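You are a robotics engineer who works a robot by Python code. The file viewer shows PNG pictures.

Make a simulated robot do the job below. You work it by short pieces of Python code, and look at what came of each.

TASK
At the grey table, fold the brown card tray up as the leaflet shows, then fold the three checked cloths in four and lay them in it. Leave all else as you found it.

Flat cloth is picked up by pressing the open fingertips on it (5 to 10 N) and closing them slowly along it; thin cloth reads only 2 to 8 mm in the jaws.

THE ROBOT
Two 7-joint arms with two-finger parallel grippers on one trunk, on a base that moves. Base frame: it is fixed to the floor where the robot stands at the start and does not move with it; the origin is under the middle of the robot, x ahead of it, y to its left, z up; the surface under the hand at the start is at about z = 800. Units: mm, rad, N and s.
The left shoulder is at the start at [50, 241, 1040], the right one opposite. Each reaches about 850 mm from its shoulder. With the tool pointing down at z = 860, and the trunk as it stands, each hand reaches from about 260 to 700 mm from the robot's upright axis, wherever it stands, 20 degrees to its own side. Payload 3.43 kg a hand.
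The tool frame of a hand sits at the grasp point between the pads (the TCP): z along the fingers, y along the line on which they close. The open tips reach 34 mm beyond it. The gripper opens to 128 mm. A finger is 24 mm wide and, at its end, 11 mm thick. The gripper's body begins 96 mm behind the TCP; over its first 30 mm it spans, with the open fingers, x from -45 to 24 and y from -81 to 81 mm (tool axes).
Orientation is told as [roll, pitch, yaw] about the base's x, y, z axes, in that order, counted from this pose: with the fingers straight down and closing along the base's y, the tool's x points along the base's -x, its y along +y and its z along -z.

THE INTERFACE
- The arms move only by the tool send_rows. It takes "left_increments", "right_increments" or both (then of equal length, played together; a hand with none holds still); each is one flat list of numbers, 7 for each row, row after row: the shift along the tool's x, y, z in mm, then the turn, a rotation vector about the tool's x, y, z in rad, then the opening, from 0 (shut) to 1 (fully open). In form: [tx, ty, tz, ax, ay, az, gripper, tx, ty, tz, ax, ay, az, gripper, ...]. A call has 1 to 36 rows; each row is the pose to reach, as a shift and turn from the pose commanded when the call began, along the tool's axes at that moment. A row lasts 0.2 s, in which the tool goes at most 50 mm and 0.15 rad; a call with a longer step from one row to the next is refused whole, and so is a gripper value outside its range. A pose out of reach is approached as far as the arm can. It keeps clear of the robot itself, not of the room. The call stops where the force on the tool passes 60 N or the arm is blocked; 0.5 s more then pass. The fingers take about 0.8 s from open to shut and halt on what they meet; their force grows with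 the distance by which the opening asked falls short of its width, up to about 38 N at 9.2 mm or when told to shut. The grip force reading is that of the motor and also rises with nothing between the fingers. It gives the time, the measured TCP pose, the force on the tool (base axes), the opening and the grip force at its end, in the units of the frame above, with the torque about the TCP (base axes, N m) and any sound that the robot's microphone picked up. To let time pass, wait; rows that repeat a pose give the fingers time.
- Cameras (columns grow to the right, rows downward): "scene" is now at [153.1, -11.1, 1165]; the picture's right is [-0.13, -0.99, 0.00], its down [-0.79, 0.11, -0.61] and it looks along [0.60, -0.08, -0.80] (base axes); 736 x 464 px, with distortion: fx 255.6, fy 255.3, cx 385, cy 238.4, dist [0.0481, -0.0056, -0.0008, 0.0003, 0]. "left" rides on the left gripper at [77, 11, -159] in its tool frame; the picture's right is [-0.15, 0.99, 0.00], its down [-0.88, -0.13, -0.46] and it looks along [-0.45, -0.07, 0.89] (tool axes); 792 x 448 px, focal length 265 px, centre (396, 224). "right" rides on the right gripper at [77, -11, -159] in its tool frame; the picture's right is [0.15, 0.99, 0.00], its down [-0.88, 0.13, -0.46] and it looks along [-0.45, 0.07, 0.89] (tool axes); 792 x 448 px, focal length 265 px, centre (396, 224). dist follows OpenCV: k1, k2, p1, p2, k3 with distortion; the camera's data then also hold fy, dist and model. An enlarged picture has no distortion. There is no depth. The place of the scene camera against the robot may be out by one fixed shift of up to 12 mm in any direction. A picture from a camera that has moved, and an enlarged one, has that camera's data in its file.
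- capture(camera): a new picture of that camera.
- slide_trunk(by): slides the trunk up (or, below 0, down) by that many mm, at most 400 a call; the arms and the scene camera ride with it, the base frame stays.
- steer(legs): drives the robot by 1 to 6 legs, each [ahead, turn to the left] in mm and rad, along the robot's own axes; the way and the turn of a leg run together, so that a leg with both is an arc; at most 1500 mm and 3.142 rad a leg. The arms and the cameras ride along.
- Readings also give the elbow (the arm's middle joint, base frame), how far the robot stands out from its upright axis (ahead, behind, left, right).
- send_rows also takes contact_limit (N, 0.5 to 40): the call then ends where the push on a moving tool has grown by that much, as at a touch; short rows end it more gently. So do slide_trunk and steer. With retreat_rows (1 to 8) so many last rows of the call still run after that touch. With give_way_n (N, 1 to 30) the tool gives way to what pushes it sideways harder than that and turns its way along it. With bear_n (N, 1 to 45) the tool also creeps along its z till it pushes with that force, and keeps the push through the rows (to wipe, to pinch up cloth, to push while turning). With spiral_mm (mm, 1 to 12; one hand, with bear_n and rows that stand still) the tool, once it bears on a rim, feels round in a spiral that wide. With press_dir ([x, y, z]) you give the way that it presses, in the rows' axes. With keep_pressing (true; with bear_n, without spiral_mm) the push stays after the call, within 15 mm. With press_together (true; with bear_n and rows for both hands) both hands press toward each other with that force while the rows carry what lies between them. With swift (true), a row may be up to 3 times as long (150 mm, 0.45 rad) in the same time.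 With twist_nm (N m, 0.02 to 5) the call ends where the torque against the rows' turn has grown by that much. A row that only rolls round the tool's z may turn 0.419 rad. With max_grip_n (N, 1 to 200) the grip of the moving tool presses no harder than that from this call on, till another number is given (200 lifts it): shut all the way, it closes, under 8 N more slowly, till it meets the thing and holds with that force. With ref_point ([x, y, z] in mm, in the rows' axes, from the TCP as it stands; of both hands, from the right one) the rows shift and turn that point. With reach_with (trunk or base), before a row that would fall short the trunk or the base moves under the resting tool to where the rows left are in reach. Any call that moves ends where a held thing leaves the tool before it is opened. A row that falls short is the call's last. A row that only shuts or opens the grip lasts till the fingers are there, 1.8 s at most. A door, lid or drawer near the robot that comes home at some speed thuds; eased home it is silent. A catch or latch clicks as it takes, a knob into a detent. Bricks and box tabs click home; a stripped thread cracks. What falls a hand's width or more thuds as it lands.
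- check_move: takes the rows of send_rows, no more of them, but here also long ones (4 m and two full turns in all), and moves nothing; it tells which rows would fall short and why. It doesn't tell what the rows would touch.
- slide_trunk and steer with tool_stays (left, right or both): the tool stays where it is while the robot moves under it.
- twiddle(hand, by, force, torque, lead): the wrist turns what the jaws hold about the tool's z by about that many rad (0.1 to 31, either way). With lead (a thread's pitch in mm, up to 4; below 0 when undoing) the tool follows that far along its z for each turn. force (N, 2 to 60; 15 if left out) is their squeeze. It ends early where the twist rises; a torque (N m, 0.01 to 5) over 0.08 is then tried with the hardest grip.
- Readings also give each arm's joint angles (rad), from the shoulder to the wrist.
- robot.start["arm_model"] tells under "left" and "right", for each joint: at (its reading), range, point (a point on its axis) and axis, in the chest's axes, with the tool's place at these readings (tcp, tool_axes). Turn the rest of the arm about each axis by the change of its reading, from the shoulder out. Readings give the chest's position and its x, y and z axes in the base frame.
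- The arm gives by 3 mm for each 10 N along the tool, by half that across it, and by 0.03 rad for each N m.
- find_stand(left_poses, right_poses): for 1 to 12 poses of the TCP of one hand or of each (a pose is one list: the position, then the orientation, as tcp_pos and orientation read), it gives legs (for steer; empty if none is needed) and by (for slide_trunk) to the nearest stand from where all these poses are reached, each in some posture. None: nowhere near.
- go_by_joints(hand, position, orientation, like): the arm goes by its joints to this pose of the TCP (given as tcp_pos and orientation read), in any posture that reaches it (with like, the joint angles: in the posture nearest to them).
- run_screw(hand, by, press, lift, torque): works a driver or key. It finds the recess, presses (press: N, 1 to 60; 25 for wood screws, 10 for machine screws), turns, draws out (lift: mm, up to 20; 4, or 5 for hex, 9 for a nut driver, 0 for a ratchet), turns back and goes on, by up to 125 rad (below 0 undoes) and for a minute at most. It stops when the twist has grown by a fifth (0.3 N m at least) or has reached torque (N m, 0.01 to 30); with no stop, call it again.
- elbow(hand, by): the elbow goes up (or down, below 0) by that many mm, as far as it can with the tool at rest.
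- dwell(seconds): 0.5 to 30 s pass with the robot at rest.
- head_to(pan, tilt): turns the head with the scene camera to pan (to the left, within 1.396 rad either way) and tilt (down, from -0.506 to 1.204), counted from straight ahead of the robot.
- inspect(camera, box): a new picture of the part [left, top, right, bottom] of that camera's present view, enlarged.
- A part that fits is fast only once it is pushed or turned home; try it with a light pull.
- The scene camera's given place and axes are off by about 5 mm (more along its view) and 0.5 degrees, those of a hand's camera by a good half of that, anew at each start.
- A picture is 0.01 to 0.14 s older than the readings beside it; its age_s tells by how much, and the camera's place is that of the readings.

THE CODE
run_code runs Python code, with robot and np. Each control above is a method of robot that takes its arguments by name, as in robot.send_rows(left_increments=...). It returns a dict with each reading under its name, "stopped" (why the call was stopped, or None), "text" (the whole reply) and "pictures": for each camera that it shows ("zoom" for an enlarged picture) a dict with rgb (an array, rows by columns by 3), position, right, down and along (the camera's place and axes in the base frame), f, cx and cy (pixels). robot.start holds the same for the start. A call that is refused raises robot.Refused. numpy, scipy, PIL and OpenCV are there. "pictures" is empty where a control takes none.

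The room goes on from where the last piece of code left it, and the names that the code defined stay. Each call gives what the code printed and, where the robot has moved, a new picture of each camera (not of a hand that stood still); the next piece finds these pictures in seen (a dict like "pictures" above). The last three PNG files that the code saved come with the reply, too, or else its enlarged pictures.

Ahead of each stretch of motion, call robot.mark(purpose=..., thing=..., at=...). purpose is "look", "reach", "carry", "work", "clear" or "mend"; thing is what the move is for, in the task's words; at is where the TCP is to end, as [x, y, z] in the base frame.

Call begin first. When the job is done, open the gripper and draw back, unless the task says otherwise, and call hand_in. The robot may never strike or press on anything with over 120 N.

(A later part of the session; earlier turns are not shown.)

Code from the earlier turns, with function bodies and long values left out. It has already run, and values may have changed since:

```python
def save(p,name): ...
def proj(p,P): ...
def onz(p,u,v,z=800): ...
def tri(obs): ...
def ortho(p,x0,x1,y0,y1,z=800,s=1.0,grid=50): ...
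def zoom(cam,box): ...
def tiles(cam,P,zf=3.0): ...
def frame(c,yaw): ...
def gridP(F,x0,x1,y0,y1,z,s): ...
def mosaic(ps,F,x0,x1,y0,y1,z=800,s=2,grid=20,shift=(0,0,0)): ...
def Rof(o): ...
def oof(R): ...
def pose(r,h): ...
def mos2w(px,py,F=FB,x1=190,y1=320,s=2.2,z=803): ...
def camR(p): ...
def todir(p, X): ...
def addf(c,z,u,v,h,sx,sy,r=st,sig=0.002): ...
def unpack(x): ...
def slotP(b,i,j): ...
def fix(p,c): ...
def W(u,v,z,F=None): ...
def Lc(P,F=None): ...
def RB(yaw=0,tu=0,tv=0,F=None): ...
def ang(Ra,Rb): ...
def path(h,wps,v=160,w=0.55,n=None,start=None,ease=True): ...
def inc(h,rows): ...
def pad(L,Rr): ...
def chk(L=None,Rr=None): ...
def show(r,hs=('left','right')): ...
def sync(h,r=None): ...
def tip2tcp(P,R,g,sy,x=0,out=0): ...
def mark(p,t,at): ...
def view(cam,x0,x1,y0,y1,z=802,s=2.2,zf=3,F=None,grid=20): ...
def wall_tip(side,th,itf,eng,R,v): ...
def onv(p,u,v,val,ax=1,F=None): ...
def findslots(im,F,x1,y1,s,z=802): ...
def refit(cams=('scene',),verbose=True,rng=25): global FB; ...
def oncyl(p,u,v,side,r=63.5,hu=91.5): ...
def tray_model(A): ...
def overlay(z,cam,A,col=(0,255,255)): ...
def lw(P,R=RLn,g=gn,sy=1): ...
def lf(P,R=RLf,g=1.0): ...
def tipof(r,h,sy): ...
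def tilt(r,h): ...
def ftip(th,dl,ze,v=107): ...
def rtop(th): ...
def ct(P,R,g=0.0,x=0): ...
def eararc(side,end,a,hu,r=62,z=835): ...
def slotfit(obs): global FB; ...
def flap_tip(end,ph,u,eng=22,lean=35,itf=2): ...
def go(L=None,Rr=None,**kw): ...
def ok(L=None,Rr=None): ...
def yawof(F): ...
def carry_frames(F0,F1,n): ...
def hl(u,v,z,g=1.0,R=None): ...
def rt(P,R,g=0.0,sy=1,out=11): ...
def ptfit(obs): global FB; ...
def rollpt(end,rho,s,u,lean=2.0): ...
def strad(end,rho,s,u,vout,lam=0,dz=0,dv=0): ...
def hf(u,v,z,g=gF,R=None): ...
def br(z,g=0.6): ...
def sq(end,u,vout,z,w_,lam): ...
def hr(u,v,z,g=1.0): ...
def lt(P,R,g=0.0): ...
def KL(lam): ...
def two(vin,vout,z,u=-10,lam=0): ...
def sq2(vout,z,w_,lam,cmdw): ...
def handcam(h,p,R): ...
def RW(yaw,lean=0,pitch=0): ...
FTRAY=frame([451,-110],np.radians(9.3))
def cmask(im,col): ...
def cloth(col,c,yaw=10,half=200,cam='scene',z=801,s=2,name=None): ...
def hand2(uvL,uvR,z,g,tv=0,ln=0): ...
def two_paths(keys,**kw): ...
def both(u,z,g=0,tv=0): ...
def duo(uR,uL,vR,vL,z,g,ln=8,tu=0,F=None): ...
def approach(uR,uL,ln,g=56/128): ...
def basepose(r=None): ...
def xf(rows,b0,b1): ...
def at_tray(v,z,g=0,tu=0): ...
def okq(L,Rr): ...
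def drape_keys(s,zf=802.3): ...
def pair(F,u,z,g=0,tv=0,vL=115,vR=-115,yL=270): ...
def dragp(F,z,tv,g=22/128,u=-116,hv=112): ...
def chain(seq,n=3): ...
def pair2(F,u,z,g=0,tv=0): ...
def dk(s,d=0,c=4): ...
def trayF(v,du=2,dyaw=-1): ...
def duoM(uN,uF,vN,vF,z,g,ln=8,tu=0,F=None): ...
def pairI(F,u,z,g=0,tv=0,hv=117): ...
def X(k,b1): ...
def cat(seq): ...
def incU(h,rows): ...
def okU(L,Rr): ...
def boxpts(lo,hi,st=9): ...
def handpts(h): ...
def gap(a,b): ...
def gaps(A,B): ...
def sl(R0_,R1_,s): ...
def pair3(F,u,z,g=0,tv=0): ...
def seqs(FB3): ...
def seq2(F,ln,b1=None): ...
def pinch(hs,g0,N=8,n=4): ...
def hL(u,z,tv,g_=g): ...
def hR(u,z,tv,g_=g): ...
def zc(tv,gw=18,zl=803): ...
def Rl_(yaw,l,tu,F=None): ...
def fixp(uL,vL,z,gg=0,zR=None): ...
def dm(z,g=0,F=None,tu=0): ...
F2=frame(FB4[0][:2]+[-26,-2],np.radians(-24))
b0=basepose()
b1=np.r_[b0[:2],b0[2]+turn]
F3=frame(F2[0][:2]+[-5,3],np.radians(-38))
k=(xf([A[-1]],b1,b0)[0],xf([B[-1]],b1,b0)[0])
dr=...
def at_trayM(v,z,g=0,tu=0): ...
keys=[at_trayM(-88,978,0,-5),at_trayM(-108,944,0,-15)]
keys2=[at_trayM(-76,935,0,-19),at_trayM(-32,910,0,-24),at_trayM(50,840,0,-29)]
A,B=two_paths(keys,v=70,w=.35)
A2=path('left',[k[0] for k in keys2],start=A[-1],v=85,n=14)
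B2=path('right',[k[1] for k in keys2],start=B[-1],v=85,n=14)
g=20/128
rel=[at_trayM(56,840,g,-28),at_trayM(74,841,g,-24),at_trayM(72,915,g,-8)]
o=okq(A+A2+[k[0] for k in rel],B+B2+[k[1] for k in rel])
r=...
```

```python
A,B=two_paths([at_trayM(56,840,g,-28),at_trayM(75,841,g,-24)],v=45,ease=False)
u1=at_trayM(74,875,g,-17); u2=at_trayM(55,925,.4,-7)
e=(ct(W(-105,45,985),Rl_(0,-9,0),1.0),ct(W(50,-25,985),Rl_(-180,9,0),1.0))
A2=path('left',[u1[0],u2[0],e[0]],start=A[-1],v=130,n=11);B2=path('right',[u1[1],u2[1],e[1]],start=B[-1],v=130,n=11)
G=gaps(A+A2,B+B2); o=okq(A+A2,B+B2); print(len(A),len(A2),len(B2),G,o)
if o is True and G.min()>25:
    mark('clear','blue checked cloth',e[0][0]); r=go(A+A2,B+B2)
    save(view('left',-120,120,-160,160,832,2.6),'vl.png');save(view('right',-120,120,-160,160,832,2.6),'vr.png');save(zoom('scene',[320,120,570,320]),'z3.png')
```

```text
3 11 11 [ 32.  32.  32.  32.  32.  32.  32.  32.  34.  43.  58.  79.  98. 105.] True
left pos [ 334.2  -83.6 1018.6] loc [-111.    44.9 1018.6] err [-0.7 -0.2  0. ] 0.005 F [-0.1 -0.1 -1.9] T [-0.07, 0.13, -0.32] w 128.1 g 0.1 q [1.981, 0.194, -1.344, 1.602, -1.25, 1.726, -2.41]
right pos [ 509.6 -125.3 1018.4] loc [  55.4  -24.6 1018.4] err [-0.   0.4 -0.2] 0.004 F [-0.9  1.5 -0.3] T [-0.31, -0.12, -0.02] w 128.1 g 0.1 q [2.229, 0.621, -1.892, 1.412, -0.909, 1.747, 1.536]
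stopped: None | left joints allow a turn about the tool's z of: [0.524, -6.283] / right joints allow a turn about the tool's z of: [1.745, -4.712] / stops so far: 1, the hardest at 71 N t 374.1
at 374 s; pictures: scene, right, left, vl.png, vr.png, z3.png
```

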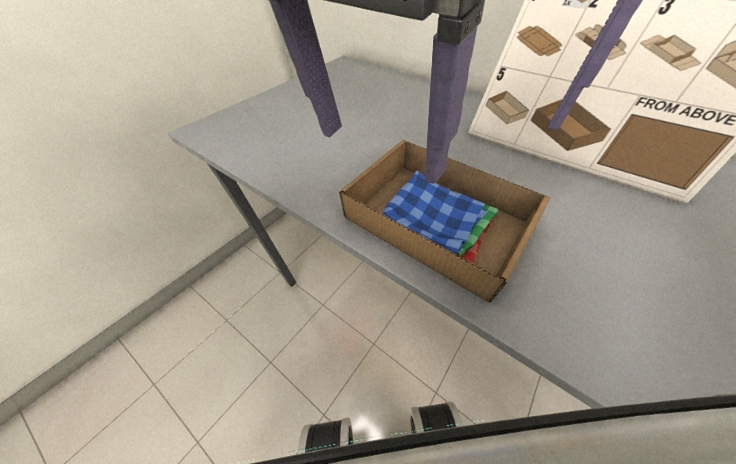

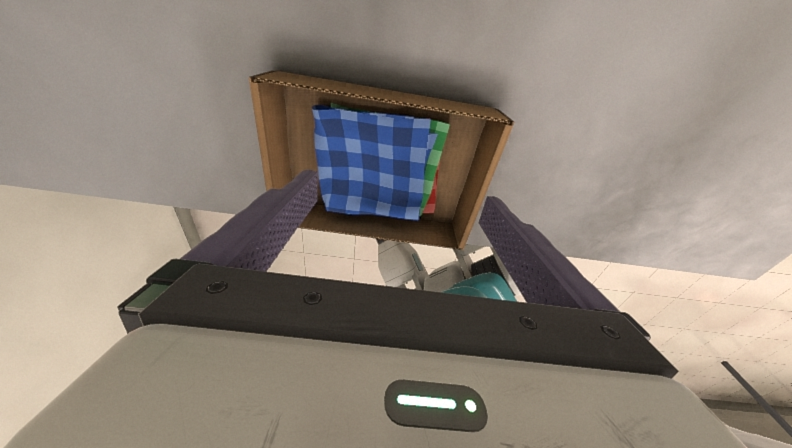

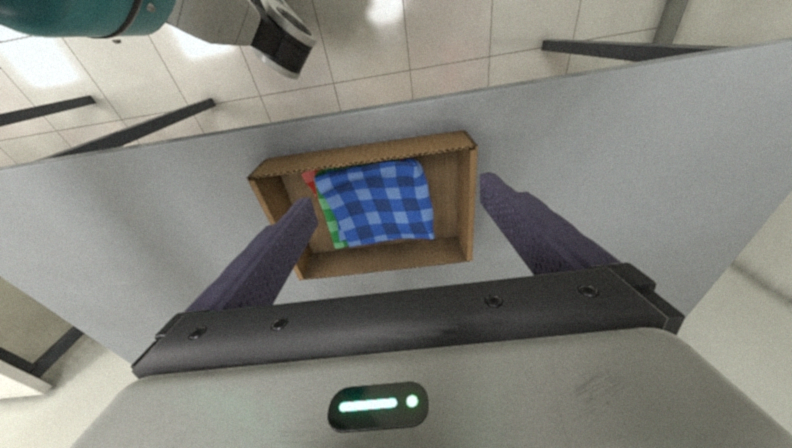

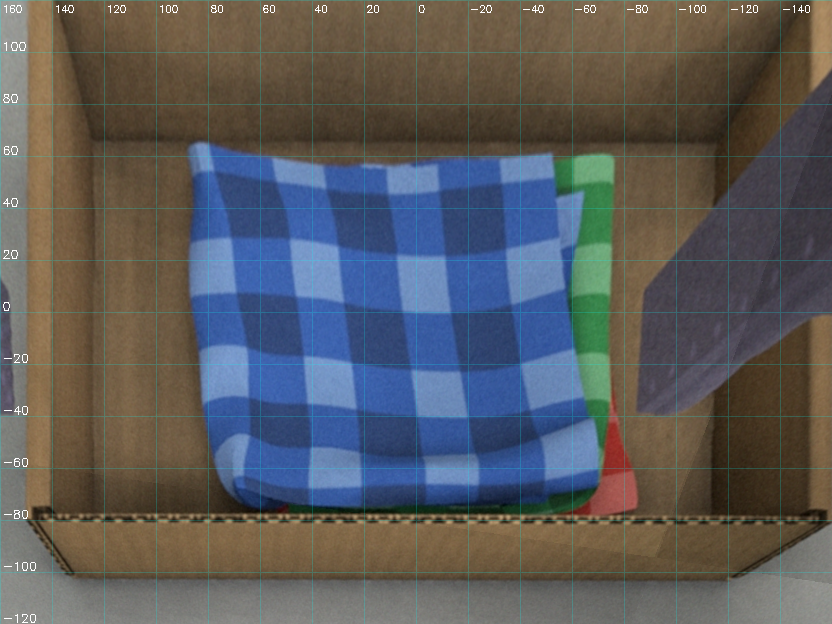

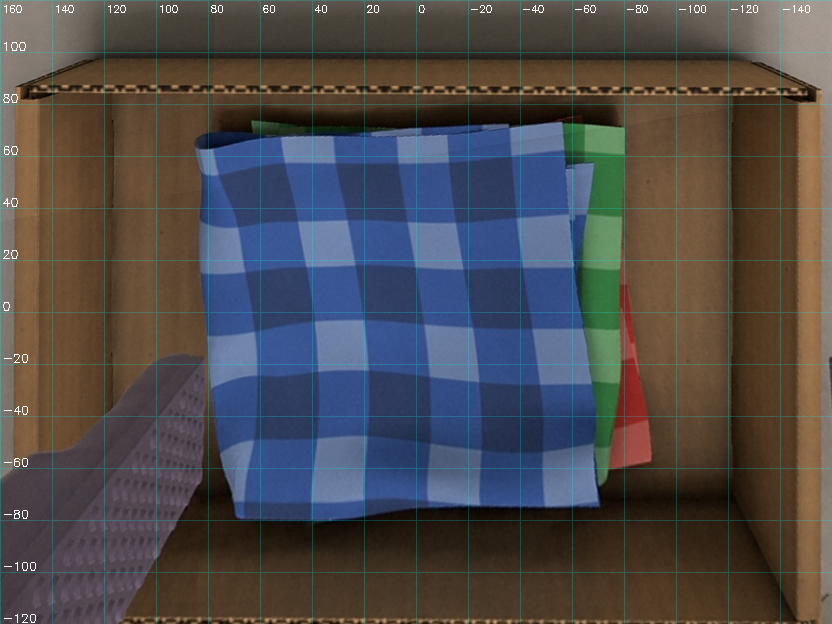

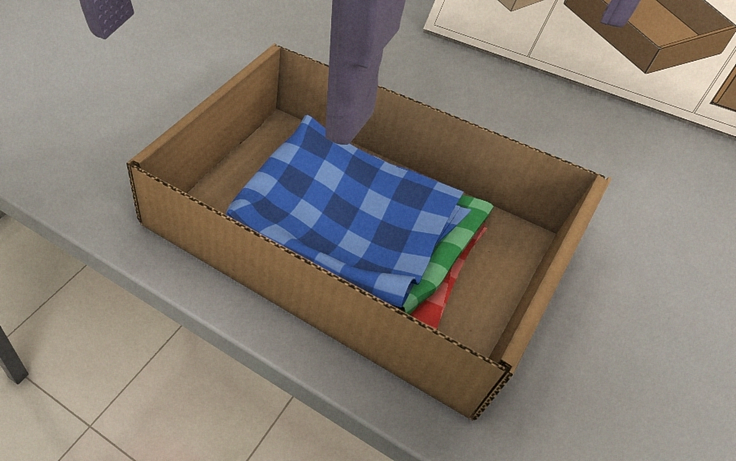

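```python
S=fix(robot.capture(camera='scene')['pictures']['scene'],'scene')
print('leaflet corners',onz(S,469,132,802).round(),onz(S,688,202,802).round())
pl_=fix(zoom('left',[240,120,490,290]),'left'); pr_=fix(zoom('right',[240,60,520,255]),'right')
for uv in [(-62,-69,-74,-70),(-70,70,-79,70),(64,83,64,83)]:
    a=proj(pl_,np.array([W(uv[0],uv[1],832)]))[0]; b=proj(pr_,np.array([W(uv[2],uv[3],832)]))[0]
    print(Lc(tri([(pl_,*a),(pr_,*b)])[0]).round())
save(pl_,'z1.png');save(pr_,'z2.png');save(zoom('scene',[330,135,430,225]),'z3.png')
```

```text
leaflet corners [742.  14. 802.] [ 813. -403.  802.]
[-67. -67. 842.]
[-73.  69. 840.]
[ 64.  83. 832.]
at 374 s; pictures: z1.png, z2.png, z3.png
```

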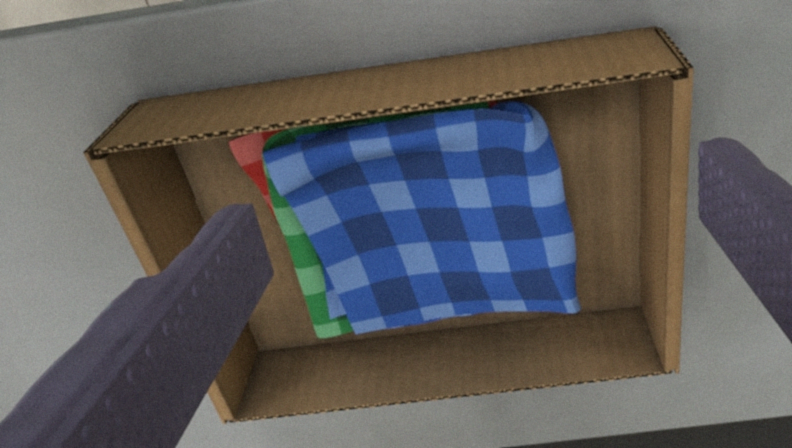

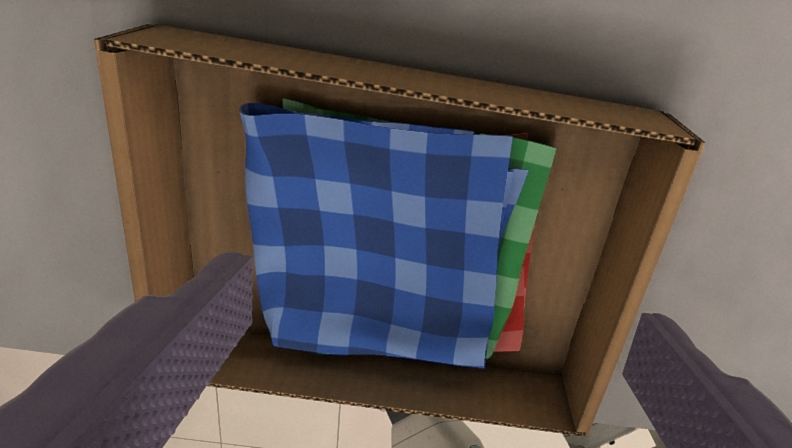

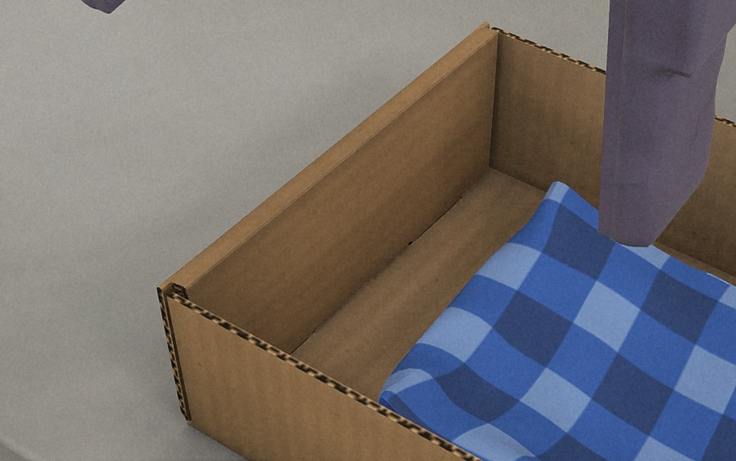

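Request:
hand_in()

```text
Handed in.
```

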